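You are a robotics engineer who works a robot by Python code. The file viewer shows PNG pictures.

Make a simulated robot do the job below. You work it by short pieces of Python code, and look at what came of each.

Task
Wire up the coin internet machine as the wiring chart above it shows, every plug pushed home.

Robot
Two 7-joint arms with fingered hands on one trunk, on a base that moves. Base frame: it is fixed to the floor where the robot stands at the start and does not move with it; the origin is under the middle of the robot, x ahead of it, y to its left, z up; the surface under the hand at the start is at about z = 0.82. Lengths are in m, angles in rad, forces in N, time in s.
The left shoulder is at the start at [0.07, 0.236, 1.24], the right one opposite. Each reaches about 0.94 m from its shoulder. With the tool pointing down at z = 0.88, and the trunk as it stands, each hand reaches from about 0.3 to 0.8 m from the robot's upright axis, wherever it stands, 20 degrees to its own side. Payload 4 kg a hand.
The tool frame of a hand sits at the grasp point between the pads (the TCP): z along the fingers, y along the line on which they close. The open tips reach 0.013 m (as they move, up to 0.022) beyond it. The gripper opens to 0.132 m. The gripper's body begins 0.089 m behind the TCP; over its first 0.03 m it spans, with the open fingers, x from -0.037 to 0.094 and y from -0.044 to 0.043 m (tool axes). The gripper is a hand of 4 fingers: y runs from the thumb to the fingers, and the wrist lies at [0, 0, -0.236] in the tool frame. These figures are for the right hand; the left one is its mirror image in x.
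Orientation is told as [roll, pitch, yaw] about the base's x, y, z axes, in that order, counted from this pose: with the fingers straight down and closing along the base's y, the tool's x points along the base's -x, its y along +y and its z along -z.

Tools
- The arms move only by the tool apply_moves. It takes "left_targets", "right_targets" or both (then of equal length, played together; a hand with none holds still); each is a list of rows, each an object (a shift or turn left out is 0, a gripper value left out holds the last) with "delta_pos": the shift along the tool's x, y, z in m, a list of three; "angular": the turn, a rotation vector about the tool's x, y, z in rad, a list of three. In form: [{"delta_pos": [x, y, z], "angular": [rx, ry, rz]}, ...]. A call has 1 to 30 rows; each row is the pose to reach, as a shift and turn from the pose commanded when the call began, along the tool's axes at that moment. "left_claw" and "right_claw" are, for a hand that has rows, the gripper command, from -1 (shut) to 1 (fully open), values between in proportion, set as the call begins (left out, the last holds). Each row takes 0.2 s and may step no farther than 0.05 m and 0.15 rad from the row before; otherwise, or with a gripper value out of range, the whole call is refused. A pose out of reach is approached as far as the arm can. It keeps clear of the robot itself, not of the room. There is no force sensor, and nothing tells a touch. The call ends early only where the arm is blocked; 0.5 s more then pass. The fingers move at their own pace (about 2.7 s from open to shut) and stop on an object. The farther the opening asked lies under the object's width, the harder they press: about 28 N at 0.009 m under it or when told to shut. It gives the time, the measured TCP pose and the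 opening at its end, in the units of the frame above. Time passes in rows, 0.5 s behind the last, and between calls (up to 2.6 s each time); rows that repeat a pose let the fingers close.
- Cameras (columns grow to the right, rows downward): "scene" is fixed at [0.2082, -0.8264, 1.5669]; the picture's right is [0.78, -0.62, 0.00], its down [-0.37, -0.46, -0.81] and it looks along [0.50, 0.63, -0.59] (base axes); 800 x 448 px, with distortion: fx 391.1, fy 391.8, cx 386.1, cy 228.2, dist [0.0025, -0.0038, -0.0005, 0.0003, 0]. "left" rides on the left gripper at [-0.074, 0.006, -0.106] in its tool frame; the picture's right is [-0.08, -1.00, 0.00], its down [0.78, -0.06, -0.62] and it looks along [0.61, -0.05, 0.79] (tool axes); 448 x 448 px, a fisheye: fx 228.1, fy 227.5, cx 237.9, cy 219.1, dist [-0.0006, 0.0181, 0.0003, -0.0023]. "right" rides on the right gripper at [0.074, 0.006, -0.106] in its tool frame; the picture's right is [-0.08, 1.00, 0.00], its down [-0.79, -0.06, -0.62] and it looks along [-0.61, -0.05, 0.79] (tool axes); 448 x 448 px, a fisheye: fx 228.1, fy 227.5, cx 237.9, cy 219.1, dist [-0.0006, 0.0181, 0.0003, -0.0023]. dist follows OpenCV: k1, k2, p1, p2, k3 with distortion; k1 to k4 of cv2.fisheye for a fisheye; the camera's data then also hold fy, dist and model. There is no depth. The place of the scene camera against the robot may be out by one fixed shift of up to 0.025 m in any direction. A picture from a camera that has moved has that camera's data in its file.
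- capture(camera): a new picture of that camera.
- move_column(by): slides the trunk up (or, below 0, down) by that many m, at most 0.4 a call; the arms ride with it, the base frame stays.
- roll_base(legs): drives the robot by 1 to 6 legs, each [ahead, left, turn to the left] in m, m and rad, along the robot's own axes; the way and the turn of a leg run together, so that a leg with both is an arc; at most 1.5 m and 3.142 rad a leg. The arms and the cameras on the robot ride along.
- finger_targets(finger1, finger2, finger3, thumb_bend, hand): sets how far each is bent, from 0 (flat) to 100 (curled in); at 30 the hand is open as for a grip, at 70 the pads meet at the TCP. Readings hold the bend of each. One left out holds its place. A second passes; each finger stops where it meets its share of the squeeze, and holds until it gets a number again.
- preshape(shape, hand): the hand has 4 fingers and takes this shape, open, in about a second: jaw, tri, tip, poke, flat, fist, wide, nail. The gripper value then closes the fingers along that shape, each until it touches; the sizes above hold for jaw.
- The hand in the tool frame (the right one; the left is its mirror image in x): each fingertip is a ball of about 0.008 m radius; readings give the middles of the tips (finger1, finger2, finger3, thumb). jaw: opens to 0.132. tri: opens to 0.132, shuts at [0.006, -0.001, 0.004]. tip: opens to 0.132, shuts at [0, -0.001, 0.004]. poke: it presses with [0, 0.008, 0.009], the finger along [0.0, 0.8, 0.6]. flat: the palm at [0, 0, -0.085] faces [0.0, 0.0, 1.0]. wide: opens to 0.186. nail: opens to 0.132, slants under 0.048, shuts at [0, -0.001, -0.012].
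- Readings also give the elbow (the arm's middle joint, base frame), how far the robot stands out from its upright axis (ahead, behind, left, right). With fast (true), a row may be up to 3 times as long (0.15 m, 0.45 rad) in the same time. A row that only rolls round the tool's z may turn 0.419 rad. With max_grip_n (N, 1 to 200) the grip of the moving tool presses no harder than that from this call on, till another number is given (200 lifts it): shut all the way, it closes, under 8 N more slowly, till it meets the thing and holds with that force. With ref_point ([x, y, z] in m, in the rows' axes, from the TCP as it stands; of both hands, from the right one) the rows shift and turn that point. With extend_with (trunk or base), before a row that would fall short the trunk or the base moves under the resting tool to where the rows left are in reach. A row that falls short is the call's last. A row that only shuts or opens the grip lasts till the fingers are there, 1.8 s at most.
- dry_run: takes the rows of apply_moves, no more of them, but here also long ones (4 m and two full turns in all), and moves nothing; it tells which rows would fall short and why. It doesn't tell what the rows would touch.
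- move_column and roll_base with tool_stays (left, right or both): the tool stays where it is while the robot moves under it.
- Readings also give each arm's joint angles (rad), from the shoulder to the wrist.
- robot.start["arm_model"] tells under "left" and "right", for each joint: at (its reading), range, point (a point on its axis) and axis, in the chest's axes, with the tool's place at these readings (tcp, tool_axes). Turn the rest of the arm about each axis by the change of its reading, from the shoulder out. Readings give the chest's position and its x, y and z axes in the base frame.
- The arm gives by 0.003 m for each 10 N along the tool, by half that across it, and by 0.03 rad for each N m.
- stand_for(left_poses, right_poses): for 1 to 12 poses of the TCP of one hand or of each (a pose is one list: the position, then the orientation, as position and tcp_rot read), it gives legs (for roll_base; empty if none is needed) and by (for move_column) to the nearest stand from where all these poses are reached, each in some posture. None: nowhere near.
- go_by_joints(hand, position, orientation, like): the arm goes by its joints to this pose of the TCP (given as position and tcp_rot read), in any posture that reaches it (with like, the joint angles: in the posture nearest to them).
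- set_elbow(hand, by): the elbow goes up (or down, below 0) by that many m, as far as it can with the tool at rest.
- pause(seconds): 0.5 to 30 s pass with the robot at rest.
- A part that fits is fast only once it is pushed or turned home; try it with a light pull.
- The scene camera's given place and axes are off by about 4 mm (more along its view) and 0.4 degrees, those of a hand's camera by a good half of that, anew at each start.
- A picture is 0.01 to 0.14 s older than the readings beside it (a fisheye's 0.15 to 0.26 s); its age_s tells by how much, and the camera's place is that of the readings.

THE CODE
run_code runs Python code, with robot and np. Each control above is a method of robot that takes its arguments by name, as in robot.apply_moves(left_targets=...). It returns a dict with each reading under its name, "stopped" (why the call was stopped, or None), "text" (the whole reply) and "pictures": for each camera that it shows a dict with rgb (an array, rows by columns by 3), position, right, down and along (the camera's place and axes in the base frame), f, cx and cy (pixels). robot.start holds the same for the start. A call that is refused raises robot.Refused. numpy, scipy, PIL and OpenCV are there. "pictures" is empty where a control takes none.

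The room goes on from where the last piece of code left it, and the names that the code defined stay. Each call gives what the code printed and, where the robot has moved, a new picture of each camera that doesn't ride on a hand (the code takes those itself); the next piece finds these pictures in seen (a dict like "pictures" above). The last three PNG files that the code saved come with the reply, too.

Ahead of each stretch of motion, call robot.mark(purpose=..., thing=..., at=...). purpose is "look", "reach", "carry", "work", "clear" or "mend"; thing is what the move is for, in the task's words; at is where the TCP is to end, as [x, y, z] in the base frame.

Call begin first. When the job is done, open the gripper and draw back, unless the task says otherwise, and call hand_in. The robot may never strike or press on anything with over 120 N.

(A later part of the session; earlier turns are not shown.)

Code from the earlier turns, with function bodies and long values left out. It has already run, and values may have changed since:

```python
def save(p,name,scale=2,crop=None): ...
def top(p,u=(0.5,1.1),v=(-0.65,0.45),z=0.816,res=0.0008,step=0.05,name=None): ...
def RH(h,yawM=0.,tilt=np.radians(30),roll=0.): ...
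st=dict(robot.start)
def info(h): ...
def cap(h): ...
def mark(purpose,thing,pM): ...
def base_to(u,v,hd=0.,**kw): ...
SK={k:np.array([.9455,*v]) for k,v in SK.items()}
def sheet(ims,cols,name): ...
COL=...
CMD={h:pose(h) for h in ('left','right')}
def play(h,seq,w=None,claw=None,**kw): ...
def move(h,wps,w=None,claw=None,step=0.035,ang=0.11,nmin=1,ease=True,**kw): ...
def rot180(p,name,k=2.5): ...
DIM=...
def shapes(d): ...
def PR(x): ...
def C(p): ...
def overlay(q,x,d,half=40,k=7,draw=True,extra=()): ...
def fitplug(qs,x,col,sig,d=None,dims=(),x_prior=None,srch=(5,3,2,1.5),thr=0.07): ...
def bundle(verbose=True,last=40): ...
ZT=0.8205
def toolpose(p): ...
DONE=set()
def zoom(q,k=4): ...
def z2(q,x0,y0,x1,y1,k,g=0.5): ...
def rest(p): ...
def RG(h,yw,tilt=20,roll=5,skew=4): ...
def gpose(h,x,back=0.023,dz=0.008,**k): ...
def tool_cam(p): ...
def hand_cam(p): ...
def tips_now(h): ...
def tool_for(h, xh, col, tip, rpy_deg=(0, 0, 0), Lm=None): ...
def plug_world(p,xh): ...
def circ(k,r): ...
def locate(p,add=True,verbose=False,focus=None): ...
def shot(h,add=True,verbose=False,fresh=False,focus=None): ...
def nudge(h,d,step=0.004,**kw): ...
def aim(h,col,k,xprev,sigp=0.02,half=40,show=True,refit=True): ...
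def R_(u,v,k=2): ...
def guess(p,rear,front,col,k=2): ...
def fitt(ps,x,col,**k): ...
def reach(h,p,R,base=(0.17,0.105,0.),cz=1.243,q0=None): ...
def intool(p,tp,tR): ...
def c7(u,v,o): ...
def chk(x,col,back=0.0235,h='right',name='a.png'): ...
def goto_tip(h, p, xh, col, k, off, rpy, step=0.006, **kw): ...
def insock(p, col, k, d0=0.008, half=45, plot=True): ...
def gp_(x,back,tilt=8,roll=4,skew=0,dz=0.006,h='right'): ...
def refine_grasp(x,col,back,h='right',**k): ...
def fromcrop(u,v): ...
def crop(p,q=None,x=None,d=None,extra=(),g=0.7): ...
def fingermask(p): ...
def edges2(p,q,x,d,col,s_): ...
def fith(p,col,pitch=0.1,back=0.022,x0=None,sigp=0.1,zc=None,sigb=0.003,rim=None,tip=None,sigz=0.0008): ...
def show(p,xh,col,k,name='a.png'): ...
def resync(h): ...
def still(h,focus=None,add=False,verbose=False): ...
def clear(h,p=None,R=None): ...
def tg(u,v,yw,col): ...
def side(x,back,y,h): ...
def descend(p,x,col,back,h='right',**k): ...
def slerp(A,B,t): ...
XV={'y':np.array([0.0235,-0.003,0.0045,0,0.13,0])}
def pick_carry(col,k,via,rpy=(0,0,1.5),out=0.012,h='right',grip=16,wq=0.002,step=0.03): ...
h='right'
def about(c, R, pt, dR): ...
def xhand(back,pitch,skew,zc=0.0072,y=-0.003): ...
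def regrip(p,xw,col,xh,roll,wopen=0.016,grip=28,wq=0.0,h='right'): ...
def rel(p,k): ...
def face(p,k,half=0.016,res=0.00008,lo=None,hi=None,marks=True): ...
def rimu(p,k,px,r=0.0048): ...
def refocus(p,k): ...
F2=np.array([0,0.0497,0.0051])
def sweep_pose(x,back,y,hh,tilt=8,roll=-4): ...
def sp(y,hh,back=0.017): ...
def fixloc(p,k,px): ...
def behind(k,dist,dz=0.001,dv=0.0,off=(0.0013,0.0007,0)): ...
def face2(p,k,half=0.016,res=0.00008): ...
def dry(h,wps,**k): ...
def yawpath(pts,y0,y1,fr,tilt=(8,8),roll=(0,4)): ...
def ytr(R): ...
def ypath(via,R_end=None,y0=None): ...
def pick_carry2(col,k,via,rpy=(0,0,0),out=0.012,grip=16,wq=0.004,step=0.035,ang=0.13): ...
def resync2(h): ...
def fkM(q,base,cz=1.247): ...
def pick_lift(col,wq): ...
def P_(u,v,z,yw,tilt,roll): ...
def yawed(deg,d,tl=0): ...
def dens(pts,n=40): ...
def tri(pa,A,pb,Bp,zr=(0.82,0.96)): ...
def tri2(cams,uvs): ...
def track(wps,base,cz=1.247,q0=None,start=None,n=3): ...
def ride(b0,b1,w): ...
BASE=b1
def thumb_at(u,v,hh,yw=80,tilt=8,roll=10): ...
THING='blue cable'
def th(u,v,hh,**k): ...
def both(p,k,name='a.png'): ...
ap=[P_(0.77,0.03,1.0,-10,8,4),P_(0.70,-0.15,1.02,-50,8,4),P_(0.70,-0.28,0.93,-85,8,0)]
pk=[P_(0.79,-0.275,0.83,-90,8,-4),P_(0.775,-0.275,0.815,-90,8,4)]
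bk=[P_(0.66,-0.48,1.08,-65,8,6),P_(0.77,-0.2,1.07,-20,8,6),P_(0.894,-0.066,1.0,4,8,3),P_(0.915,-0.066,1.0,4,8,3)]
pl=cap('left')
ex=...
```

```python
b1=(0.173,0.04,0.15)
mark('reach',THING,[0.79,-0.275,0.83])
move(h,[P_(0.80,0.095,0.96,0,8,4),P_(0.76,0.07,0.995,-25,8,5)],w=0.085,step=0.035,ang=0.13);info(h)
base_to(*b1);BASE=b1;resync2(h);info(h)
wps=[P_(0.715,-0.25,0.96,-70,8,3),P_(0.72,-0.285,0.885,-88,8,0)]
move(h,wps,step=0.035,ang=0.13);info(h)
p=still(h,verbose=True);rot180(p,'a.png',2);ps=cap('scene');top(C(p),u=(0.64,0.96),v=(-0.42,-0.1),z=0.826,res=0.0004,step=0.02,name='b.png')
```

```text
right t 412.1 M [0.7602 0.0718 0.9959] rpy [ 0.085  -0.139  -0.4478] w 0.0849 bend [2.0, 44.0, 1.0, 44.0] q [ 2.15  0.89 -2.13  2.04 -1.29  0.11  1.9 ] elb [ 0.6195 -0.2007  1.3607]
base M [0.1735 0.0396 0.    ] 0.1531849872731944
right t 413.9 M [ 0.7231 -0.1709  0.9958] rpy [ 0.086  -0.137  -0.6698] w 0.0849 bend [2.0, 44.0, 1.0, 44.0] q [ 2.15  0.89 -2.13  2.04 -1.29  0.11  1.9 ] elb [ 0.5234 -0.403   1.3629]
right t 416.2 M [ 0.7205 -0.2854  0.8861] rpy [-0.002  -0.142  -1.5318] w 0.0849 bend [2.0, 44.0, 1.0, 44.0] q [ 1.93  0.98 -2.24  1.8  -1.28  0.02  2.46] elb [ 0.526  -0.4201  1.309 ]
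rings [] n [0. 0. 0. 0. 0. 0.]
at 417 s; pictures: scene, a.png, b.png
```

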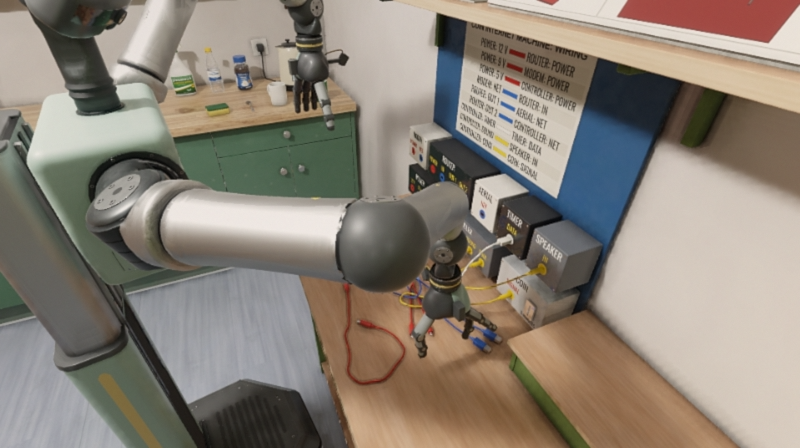

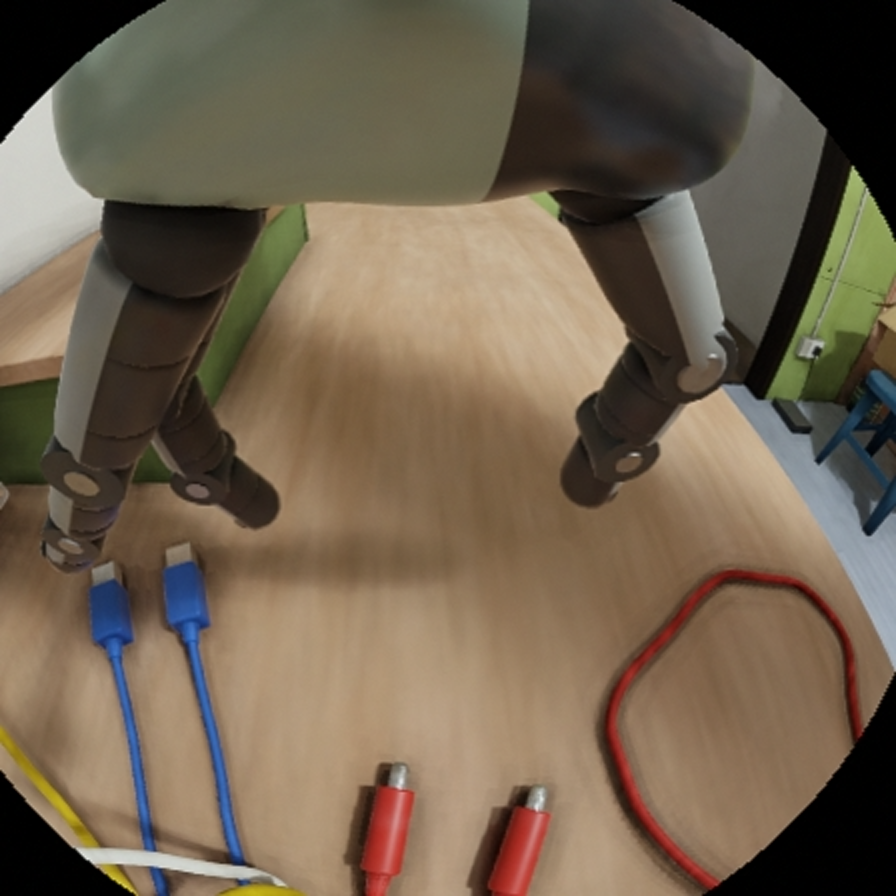

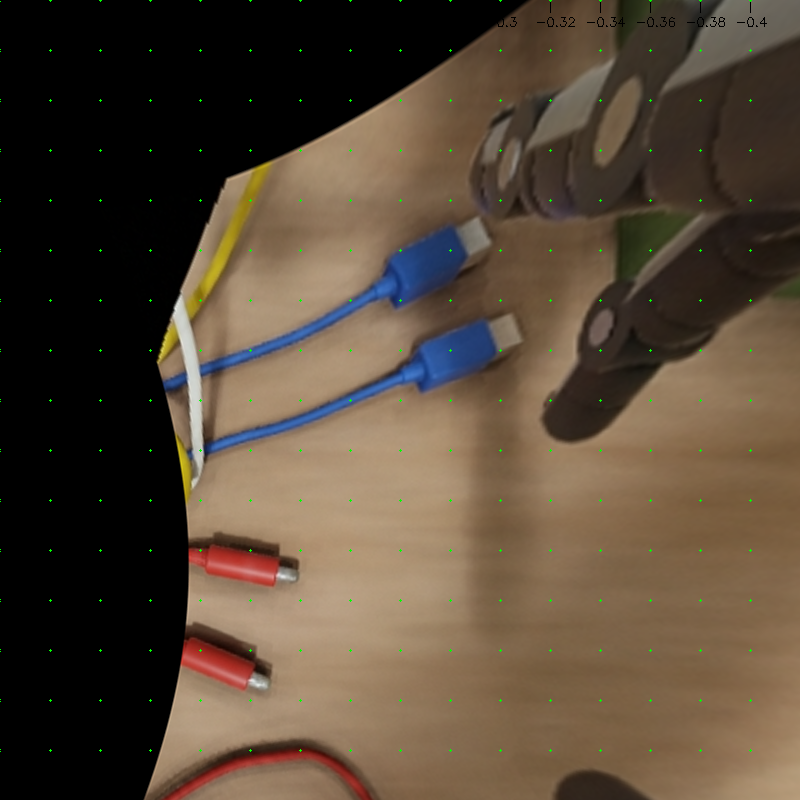

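```python
xa=fitt([p],guess(p,(190,625),(183,565),'b'),'b');xb=fitt([p],guess(p,(114,640),(108,585),'b'),'b')
print(np.degrees([xa[5],xb[5]]),PR(xa).T@(xb[:3]-xa[:3]))
xr=guess(p,(382,870),(396,790),'r')
xr,dr_=fitplug([C(p)],xr,'r',[.004,.004,.0003,1e-4,.005,.2],dims=('L','W'),x_prior=np.r_[xr[:2],ZT+0.006,0,0,xr[5]])
sheet([overlay(C(p),xa,DIM['b'],half=30,k=8),overlay(C(p),xb,DIM['b'],half=30,k=8),overlay(C(p),xr,dr_,half=30,k=8)],3,'a.png')
```

```text
fit [ 0.8218 -0.2925  0.8266  0.0048  0.0005 -1.1808] sd [0.0002 0.0002 0.0003 0.0091 0.005  0.0103] n [96] {}
fit [ 0.8585 -0.2804  0.8266  0.0026  0.0005 -1.0798] sd [0.0003 0.0002 0.0003 0.0095 0.0049 0.0123] n [93] {}
[-67.6572 -61.8683] [ 0.0028  0.0385 -0.0002]
fit [ 0.731  -0.2103  0.8265 -0.     -0.     -1.7678] sd [0.0001 0.0001 0.0003 0.0001 0.005  0.0059] n [114] {'L': 0.0277, 'W': 0.0114}
at 417 s; pictures: a.png
```

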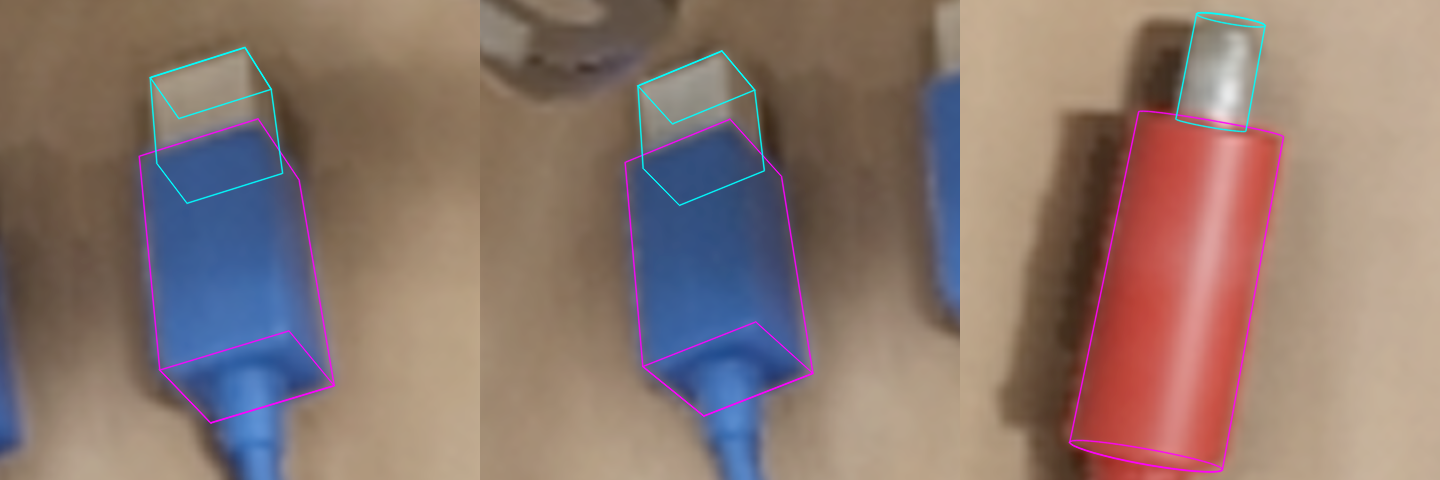

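```python
DIM['r'].update(L=0.0277,W=0.0114,H=0.0114,Lm=0.0085)
def f2_at(P,yw,tilt=8,roll=-4):
    R=RH('right',*np.radians([yw,tilt,roll]));return np.array(P)-R@F2,R
a0=side(xa,0.016,0.019,0.03);a1=side(xa,0.016,0.0185,0.0115);a2=a1+[-0.02,-0.003,-0.0005];a3=a1+[-0.043,-0.003,-0.0005]
wps=[f2_at(a0+[-0.02,0,0.005],-86),f2_at(a0+[0,0,-0.008],-86),f2_at(a1,-86),f2_at(a2,-86),f2_at(a3,-86)]
mark('reach',THING,wps[-1][0])
move(h,wps[:2],step=0.025);move(h,wps[2:],step=0.012);info(h)
p=still(h);rot180(p,'a.png',2);top(C(p),u=(0.64,0.96),v=(-0.42,-0.1),z=0.826,res=0.0004,step=0.02,name='b.png')
```

```text
right t 420.2 M [ 0.741  -0.275   0.8401] rpy [-0.069  -0.138  -1.4898] w 0.0849 bend [2.0, 44.0, 1.0, 44.0] q [ 1.81  0.85 -2.25  1.61 -1.21  0.09  2.38] elb [ 0.5607 -0.3866  1.2865]
at 421 s; pictures: scene, a.png, b.png
```

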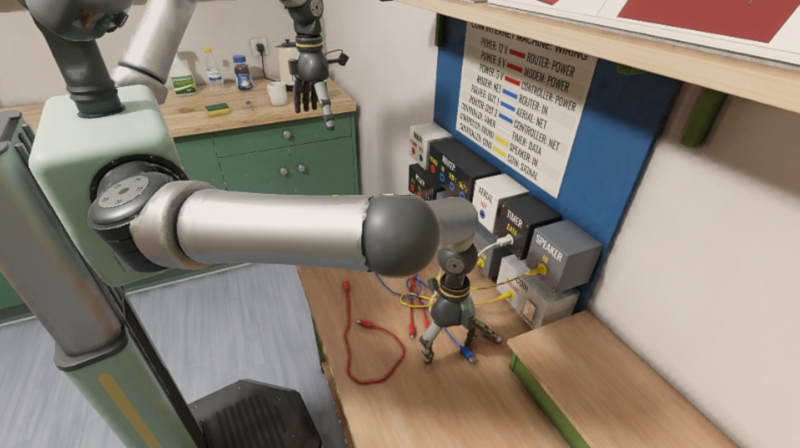

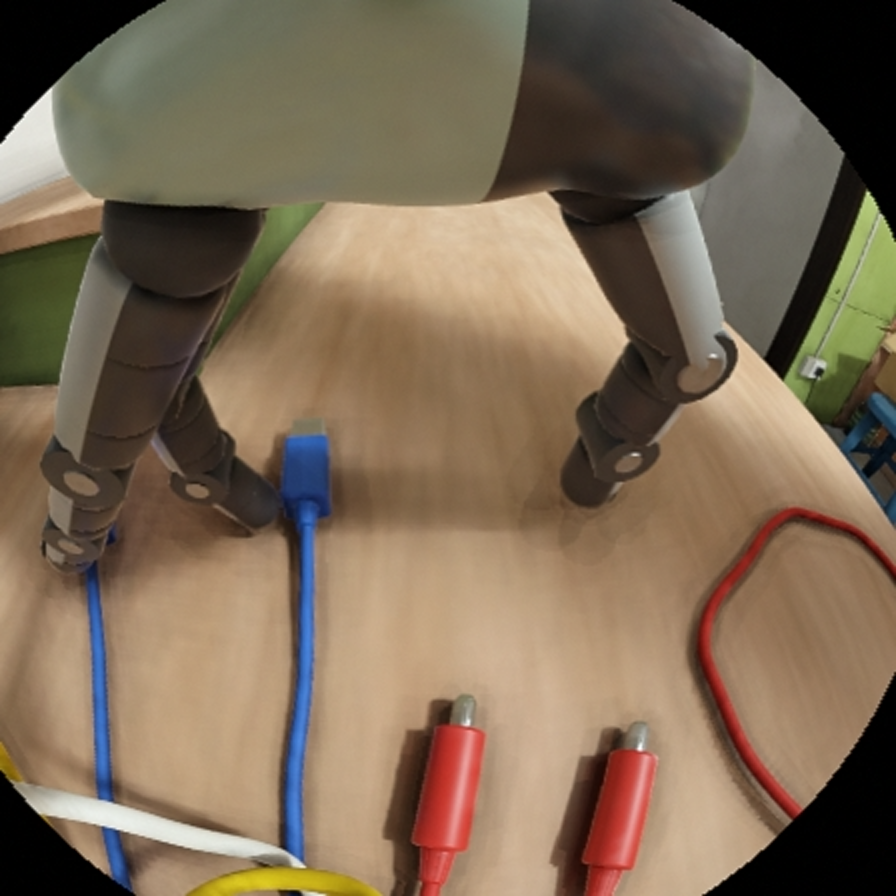

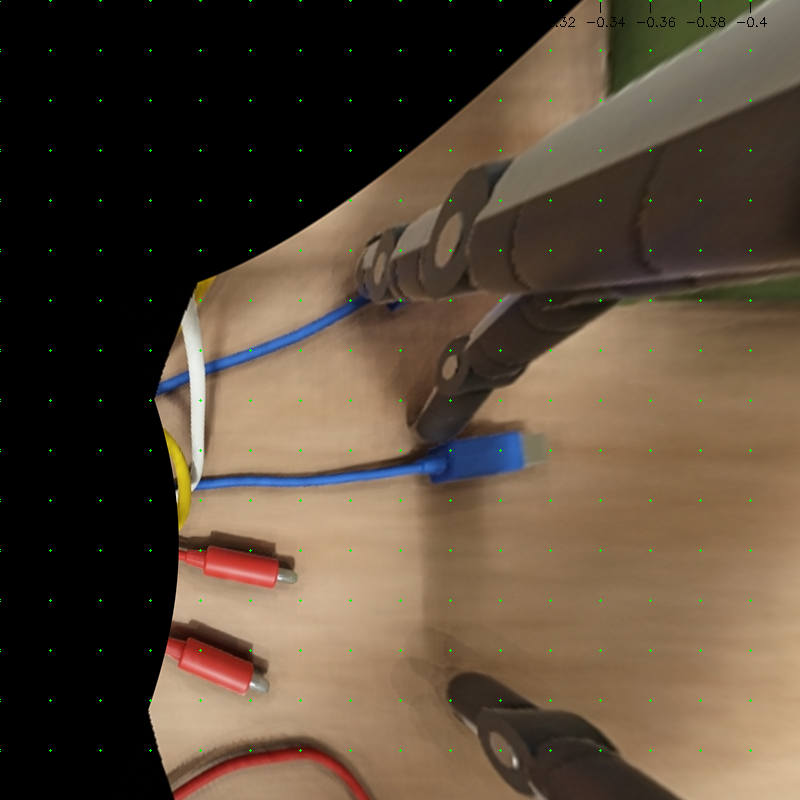

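```python
x=fitt([p],guess(p,(305,512),(307,440),'b'),'b')
g,Rg=gp_(x,0.024,roll=3);mark('reach',THING,g)
c0=CMD[h][0].copy()
move(h,[(c0+[0.015,0,0.004],slerp(CMD[h][1],Rg,0.5)),(g+[0,0,0.02],Rg)],step=0.01,w=0.024,nmin=6)
p=still(h);p,x=descend(p,x,'b',0.0235,roll=3,dz=0.007)
```

```text
fit [ 0.7784 -0.3016  0.8265  0.0119  0.0007 -1.4198] sd [0.0001 0.0003 0.0003 0.0075 0.0049 0.0059] n [118] {}
fit [ 0.7786 -0.3018  0.8267  0.0007  0.0033 -1.4352] sd [0.0001 0.0003 0.0003 0.0085 0.0049 0.0058] n [125] {}
tool-cmd mm [ 0.7 -0.5 -0.4]
fit [ 0.7781 -0.3017  0.8267  0.0011  0.0039 -1.4408] sd [0.0001 0.0003 0.0002 0.0082 0.0048 0.0057] n [130] {}
tool-cmd mm [0.1 0.3 2.1] tips h [0.0077, 0.0098, 0.0142, 0.0094] pinch-plug (plug axes) mm [-0.6 -0.1  2.8]
at 425 s; pictures: scene, a.png
```

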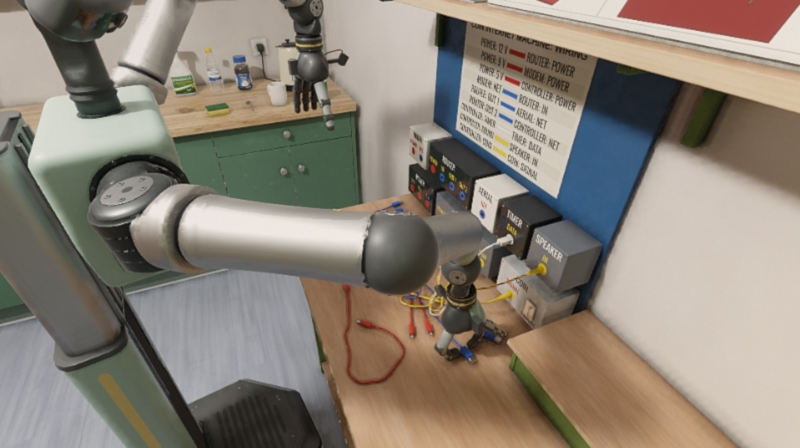

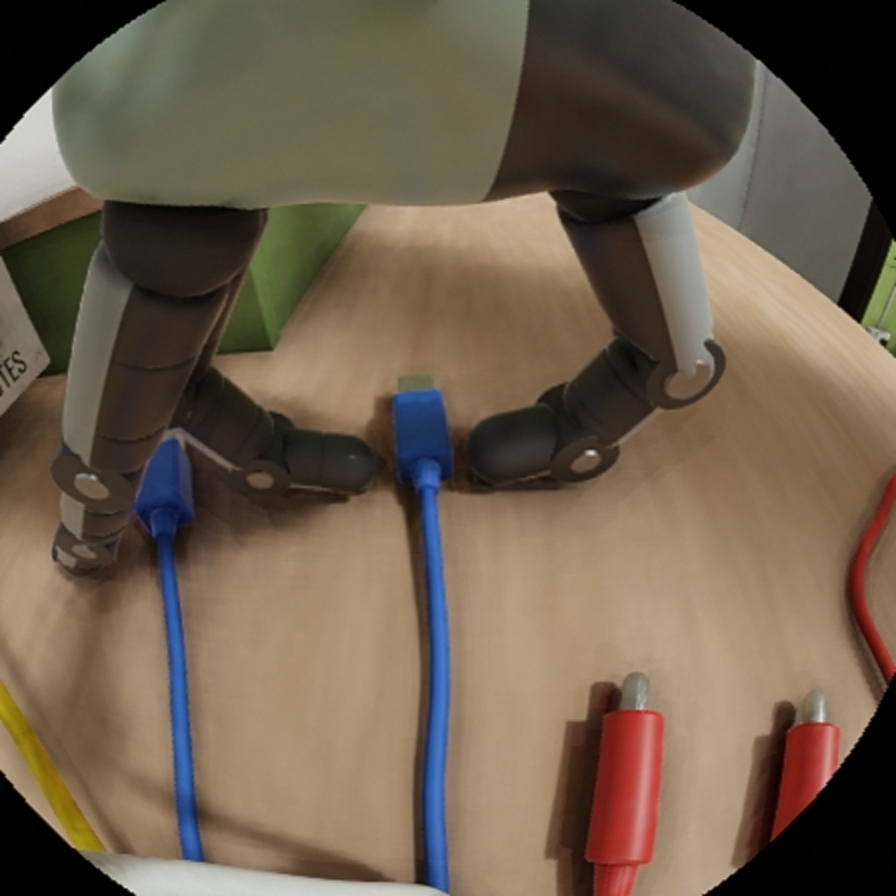

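```python
play(h,[CMD[h]],w=0.004,max_grip_n=5);print('shut',st[h+'_grip_width'])
c0,R0c=CMD[h][0].copy(),CMD[h][1].copy();print(ytr(R0c),c0)
z1=c0[2]+0.0065
mark('carry',THING,[0.64,-0.41,z1])
move(h,[(c0+[-0.003,0,0.006],None)],step=0.006,ease=False);print(st[h+'_grip_width'])
wps=[P_(0.745,-0.280,z1,-86,8,3),P_(0.712,-0.288,z1,-92,8,3)]
move(h,wps,step=0.015,w=0.004,max_grip_n=16);info(h)
p=still(h);rot180(p,'a.png',2);top(C(p),u=(0.6,0.92),v=(-0.45,-0.13),z=0.826,res=0.0004,step=0.02,name='b.png')
dry(h,[P_(0.675,-0.34,z1,-102,8,3),P_(0.635,-0.41,z1,-108,8,3)])
```

```text
shut 0.0118
[-82.2322   8.       3.    ] [ 0.7771 -0.2795  0.8157]
0.0111
right t 428.4 M [ 0.713  -0.2875  0.8228] rpy [ 0.057  -0.139  -1.6088] w 0.0087 bend [16.0, 73.0, 23.0, 90.0] q [ 1.73  1.02 -2.15  1.8  -1.2  -0.15  2.52] elb [ 0.5219 -0.4306  1.26  ]
5 every row is in reach
right fingertips at the last pose, as now bent (base frame): [[0.587, -0.596, 0.824], [0.511, -0.571, 0.834], [0.554, -0.629, 0.826], [0.488, -0.555, 0.834]]
at 429 s; pictures: scene, a.png, b.png
```

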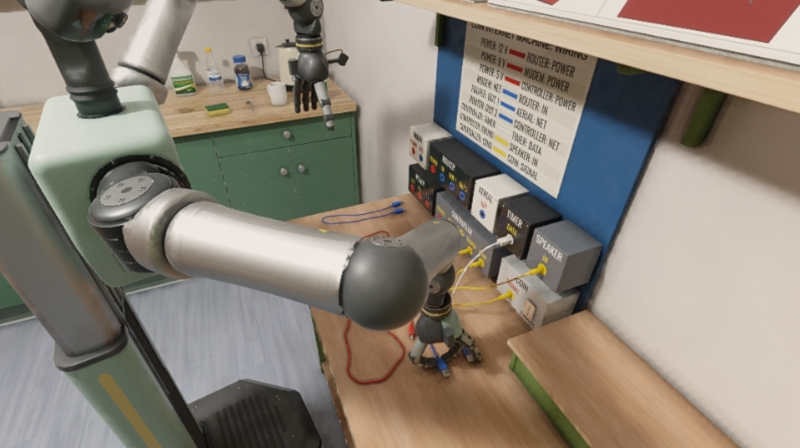

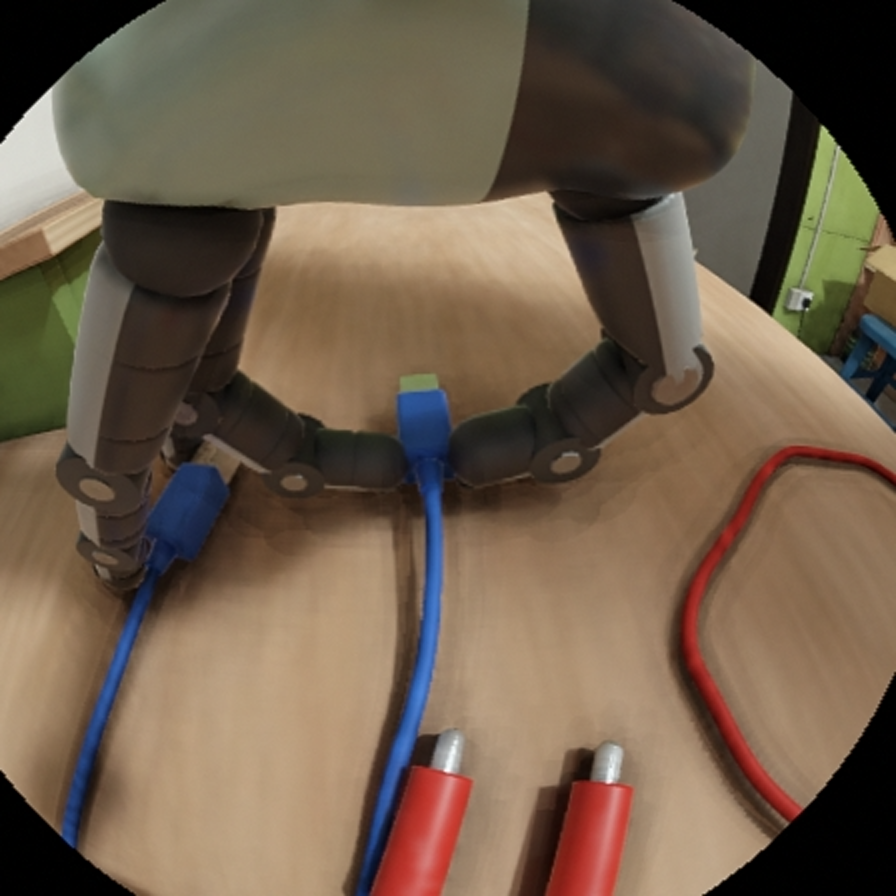

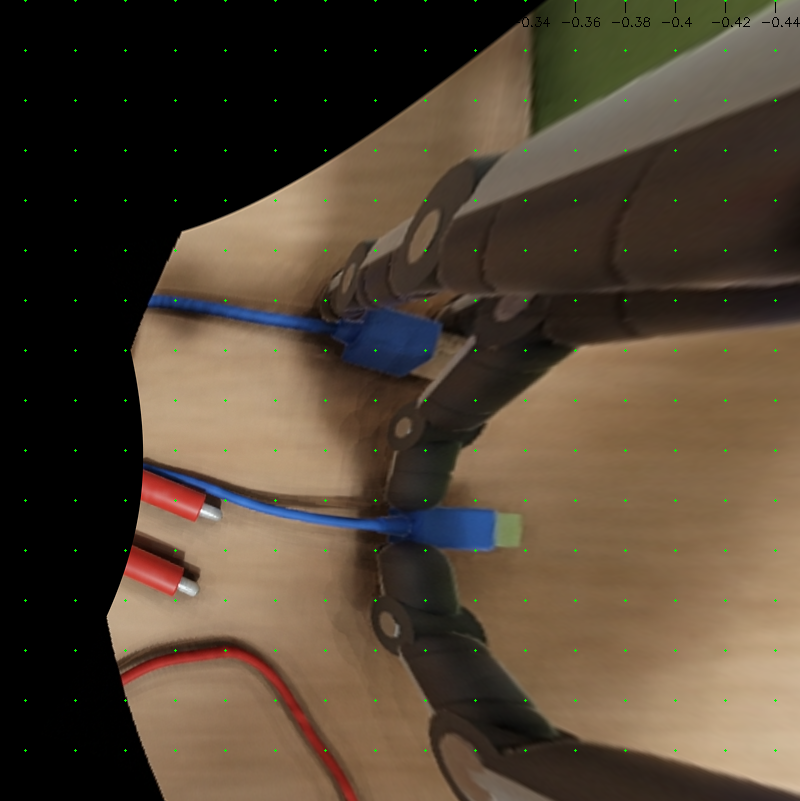

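```python
move(h,[P_(0.68,-0.35,z1,-100,8,3),P_(0.635,-0.42,z1,-105,8,3)],step=0.02);info(h)
p=still(h);rot180(p,'a.png',2);top(C(p),u=(0.55,0.87),v=(-0.55,-0.23),z=0.826,res=0.0004,step=0.02,name='b.png')
ps=cap('scene');save(ps,'s.png',4,crop=(340,220,560,420))
```

```text
right t 431.4 M [ 0.6337 -0.4191  0.8229] rpy [ 0.062  -0.132  -1.8348] w 0.0087 bend [16.0, 73.0, 25.0, 90.0] q [ 1.78  1.45 -2.17  1.88 -1.24 -0.23  2.4 ] elb [ 0.4026 -0.5098  1.2449]
at 432 s; pictures: scene, a.png, b.png, s.png
```

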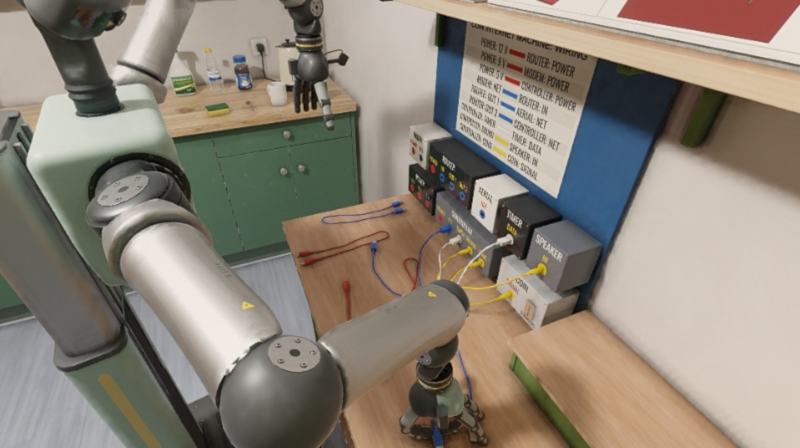

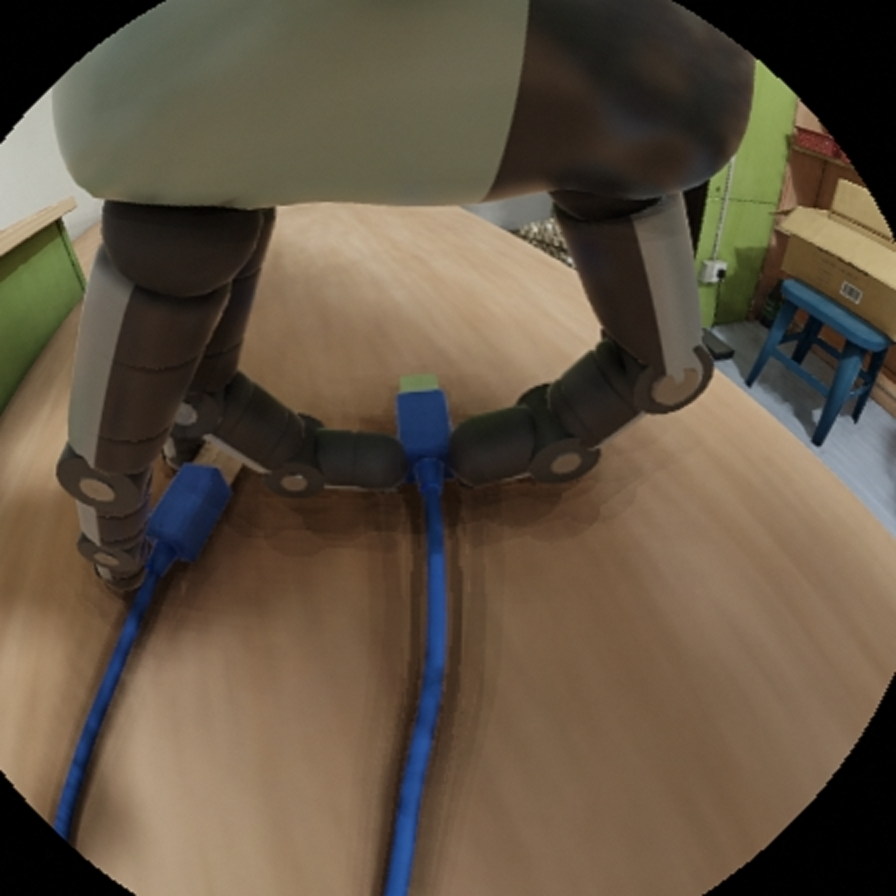

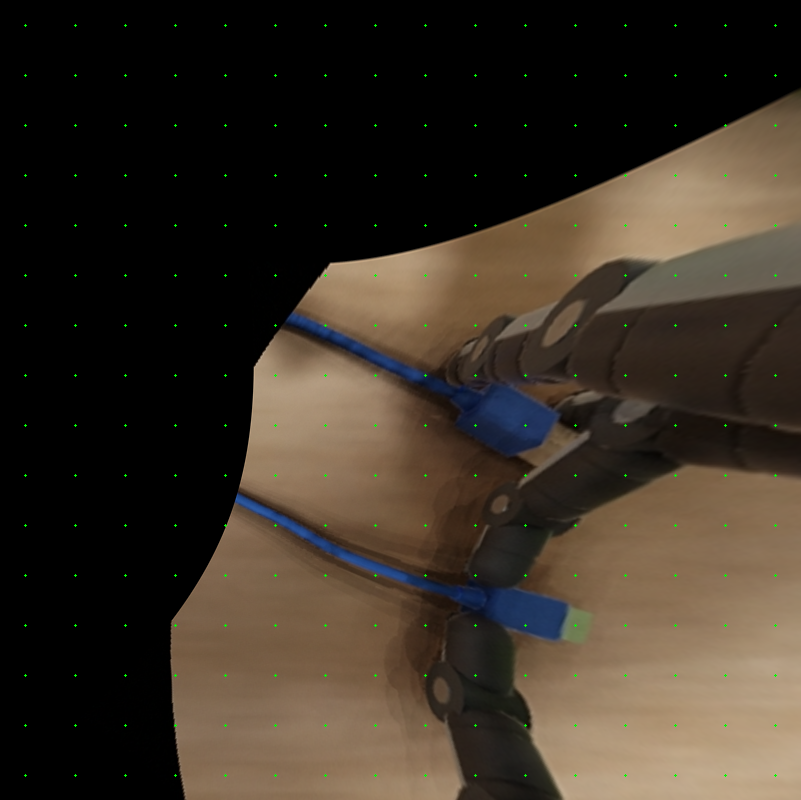

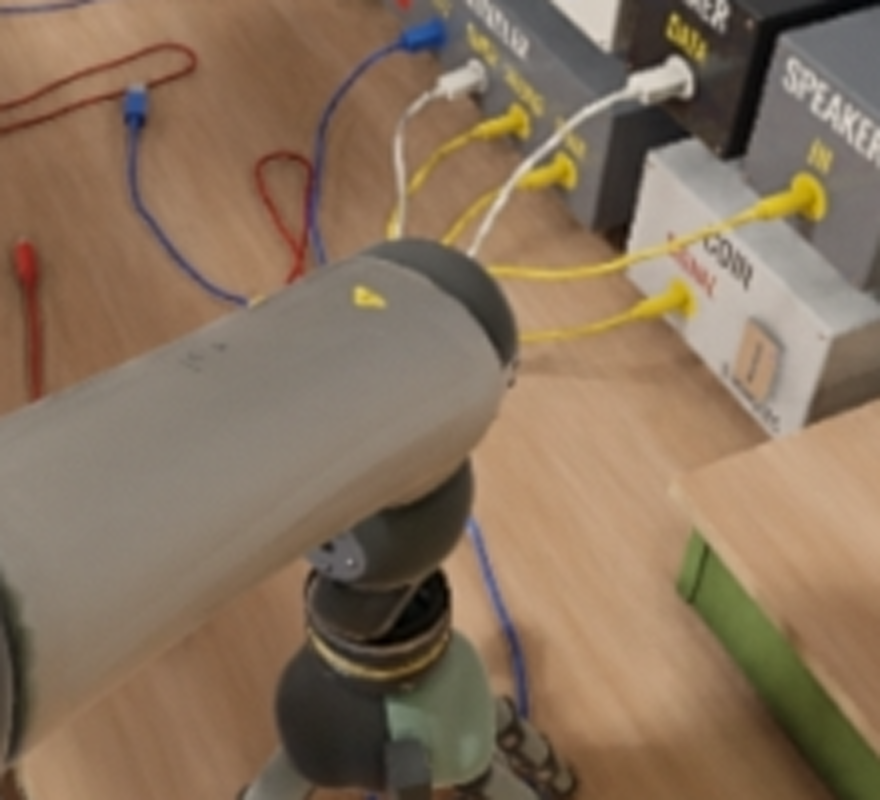

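```python
pl=cap('left');im=top(pl,u=(0.55,0.95),v=(-0.5,0.2),z=0.824,res=0.0007,step=0.05,name='t.png')
up=[P_(0.655,-0.40,0.875,-100,8,4),P_(0.70,-0.32,0.96,-70,8,7),P_(0.76,-0.17,1.025,-25,8,7),P_(0.83,-0.075,1.02,0,8,4),P_(0.893,-0.066,1.0,4,8,3)]
print(track(up,BASE,start=CMD[h]));dry(h,up)
```

```text
(np.float64(0.0016), np.float64(0.0), np.float64(1.43), array([ 1.88,  0.38, -2.03,  1.08, -1.26,  0.35,  0.81]))
24 every row is in reach
right fingertips at the last pose, as now bent (base frame): [[0.838, -0.214, 1.002], [0.843, -0.294, 1.011], [0.881, -0.232, 1.004], [0.837, -0.32, 1.012]]
at 432 s; pictures: scene, t.png
```

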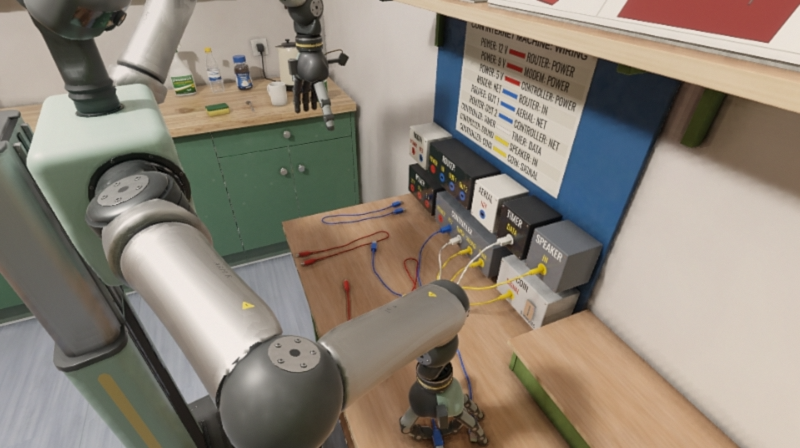

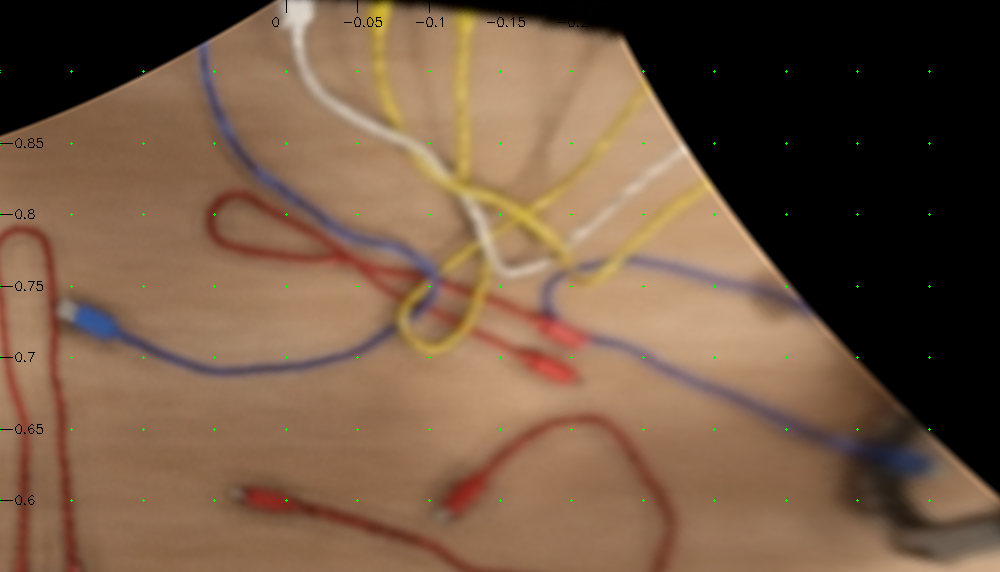

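```python
k='aer'
XV['b']=np.r_[0.0232,-0.0024,0.0047,np.radians([-3.5,9.5,0.3])]
pt,Rt=tool_for(h,XV['b'],'b',SK[k]-[0.012,0,0],(0,0,3));pt=pt-[0.001,0.0003,0]
mark('carry',THING,pt)
move(h,[P_(0.637,-0.418,0.85,-104,8,3),P_(0.66,-0.39,0.90,-95,8,5),P_(0.70,-0.32,0.965,-70,8,7)],step=0.025);info(h)
p=still(h);rot180(p,'a.png',2);pl=cap('left');top(pl,u=(0.55,0.95),v=(-0.5,0.2),z=0.824,res=0.0007,step=0.05,name='t.png')
```

```text
right t 434.3 M [ 0.7014 -0.3212  0.9642] rpy [ 0.122  -0.14   -1.2418] w 0.0087 bend [27.0, 73.0, 26.0, 90.0] q [ 2.04  1.29 -2.03  2.03 -1.47 -0.08  2.1 ] elb [ 0.4453 -0.4846  1.2902]
at 435 s; pictures: scene, a.png, t.png
```

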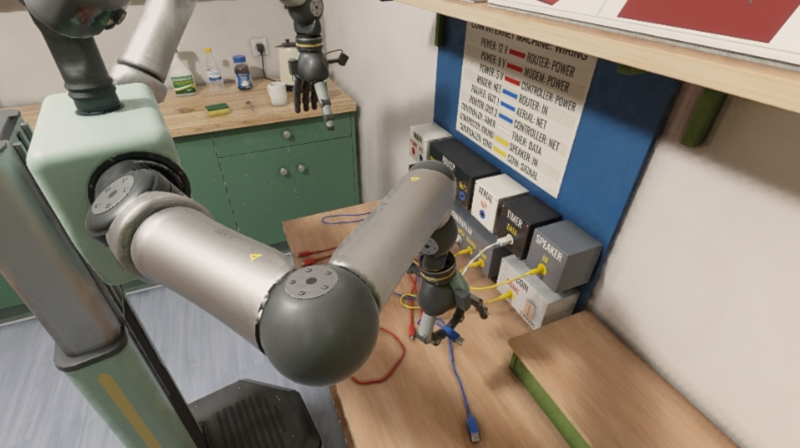

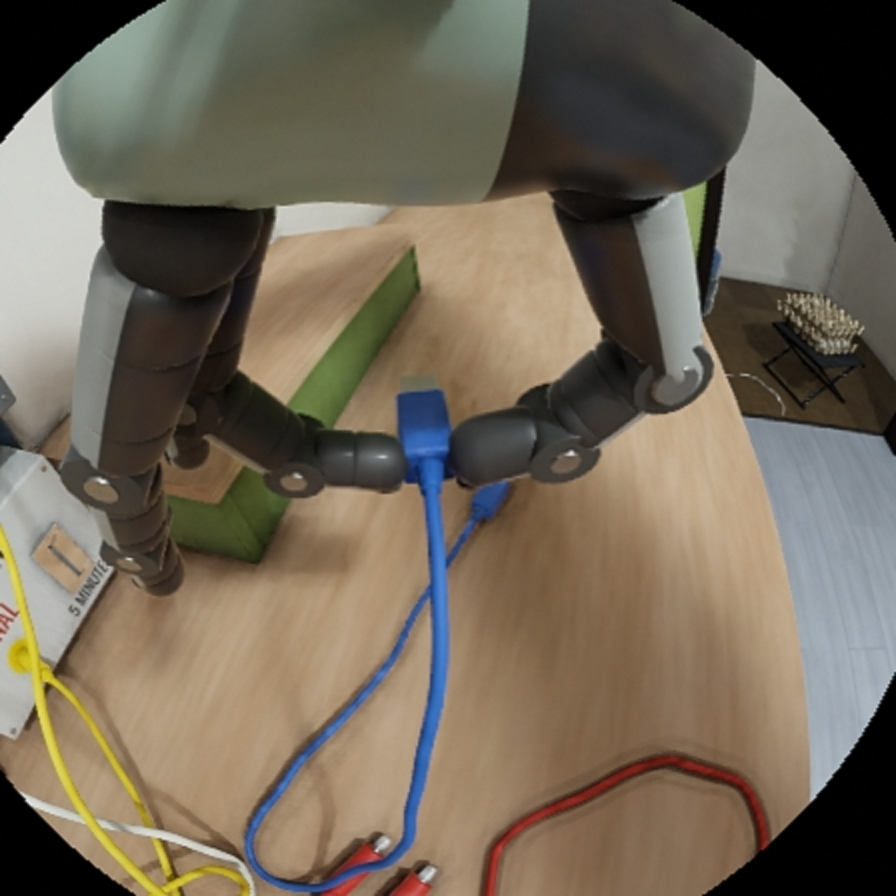

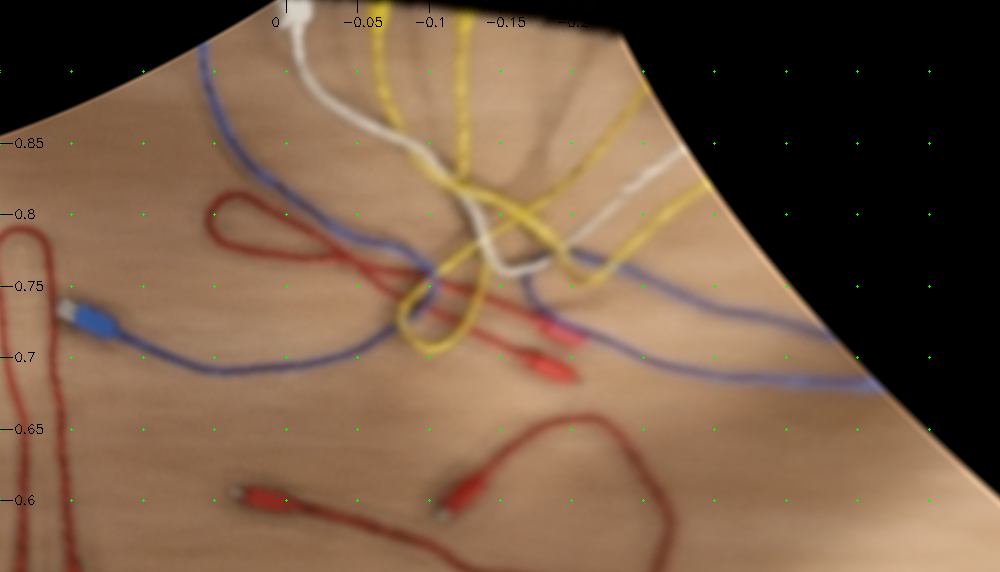

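```python
move(h,[P_(0.755,-0.18,1.025,-28,8,7),P_(0.83,-0.078,1.018,0,9,4),(pt,Rt)],step=0.03,ang=0.12);info(h)
p=still(h,k,add=True,verbose=True);rot180(p,'b.png',2)
xh=fith(p,'b',pitch=0.16,back=0.0235,x0=XV['b']);e=show(p,xh,'b',k);print(clear(h))
```

```text
right t 438.5 M [ 0.8943 -0.064   1.0008] rpy [ 0.063  -0.16    0.0332] w 0.0087 bend [27.0, 73.0, 26.0, 90.0] q [ 1.96  0.42 -2.13  1.22 -1.15  0.38  0.94] elb [ 0.6053 -0.2505  1.3553]
rings [('aer', 39, 0.0121)] n [ 0.0003 -0.0002  0.0005 -0.0003 -0.0008 -0.0001]
in hand [ 0.0247 -0.0024  0.0046] deg [-2.1  8.1  0.1] sd deg [1.4 0.9 0.7] back 0.0251 z at pinch 0.0081 (0.0086) n 68
tip-socket mm [-10.5  -0.3   2.1] plug deg [ 1.4 -1.5  2.7] tool-cmd mm [1.  0.  1.5]
[65.4 41.7 20.  40.3]
at 439 s; pictures: scene, b.png, a.png
```

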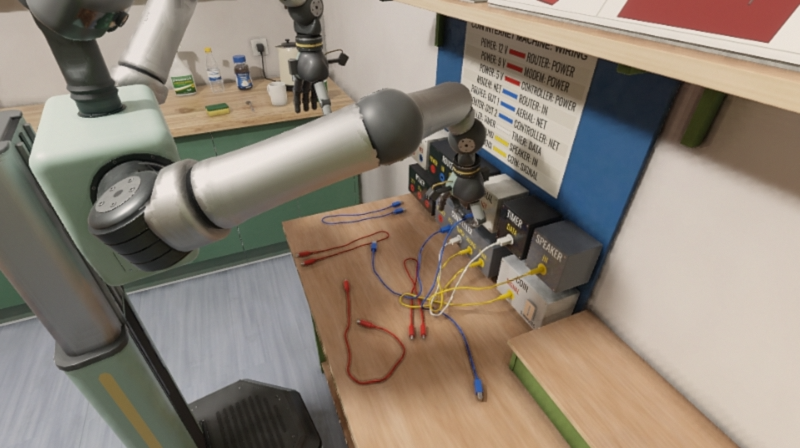

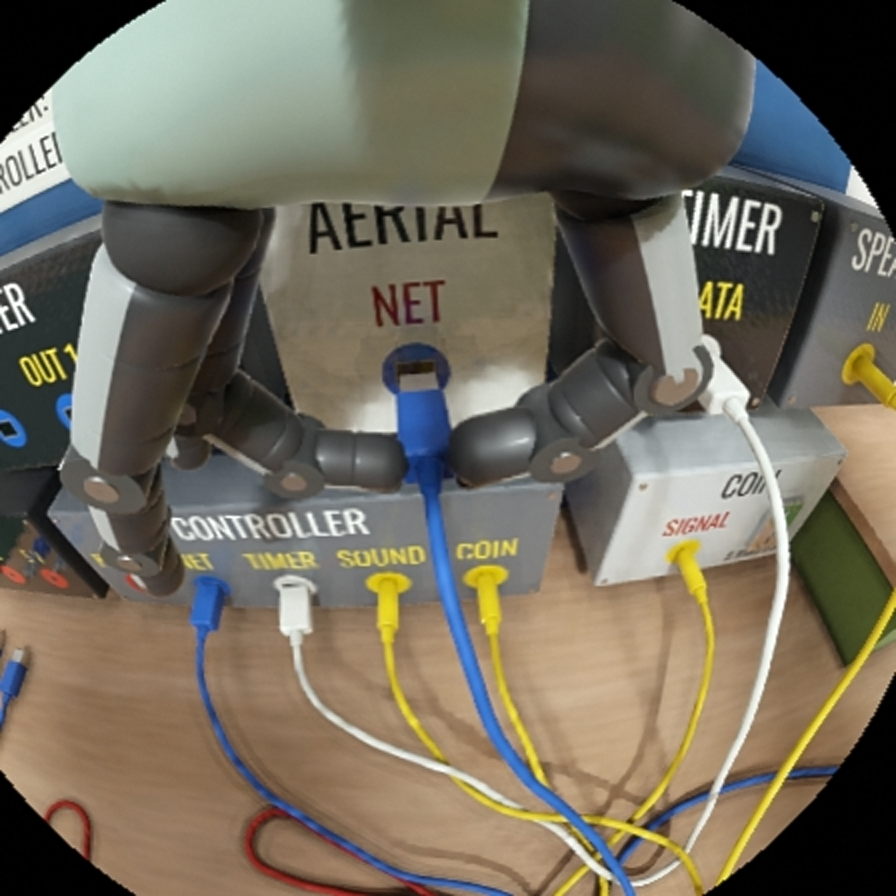

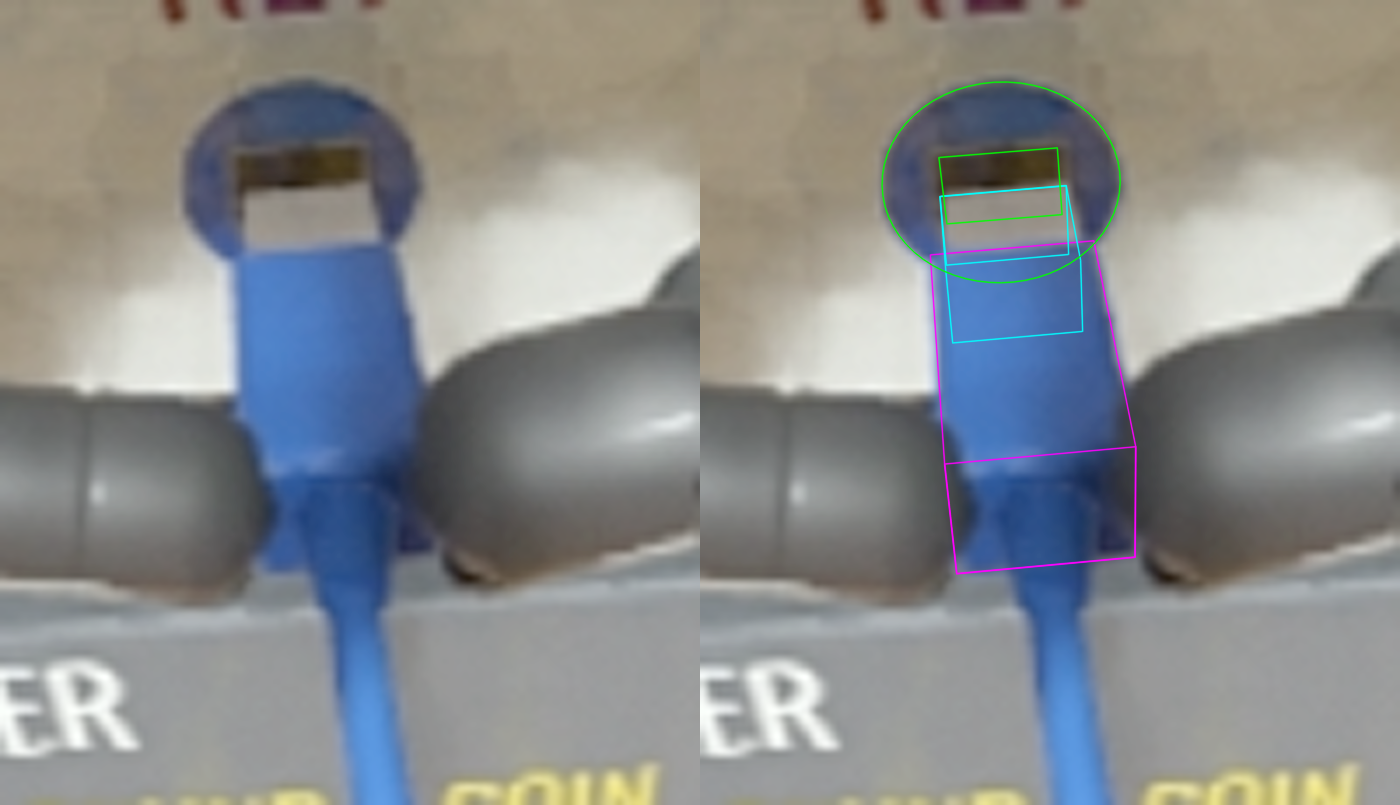

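```python
q1=refocus(p,'cNET');q2=refocus(p,'cTIM')
sheet([face2(q1,'cNET',half=0.02,res=0.0001),face2(q2,'cTIM',half=0.02,res=0.0001)],2,'c.png')
mark('work',THING,SK[k]-[0.024,0,0.008])
xh[1]-=0.0002
goto_tip(h,p,xh,'b',k,[-0.002,0,0],(0,0,2.5))
p=still(h,k,verbose=True);xh=fith(p,'b',pitch=xh[4],back=0.025,x0=xh);e=show(p,xh,'b',k);print(clear(h))
```

```text
rings [('cNET', 29, 0.012)] n [ 0.0007 -0.0003  0.0003 -0.0002 -0.0022 -0.001 ]
rings [('cTIM', 47, 0.0123)] n [ 0.0006 -0.0002  0.0003 -0.0003 -0.002  -0.0005]
cNET cam rel [-137. -140.  220.]
cTIM cam rel [-137.  -85.  220.]
rings [('aer', 55, 0.012)] n [ 0.     -0.0005  0.0002 -0.0004 -0.0002 -0.0005]
in hand [ 0.0252 -0.0025  0.0043] deg [-2.7  8.   0.2] sd deg [1.3 0.8 0.9] back 0.0255 z at pinch 0.0078 (0.0086) n 70
tip-socket mm [-1.1  0.3 -1.3] plug deg [-0.4  0.2  2.8] tool-cmd mm [1.4 0.  0.6]
[56.9 33.1 11.3 31.8]
at 441 s; pictures: scene, c.png, a.png
```

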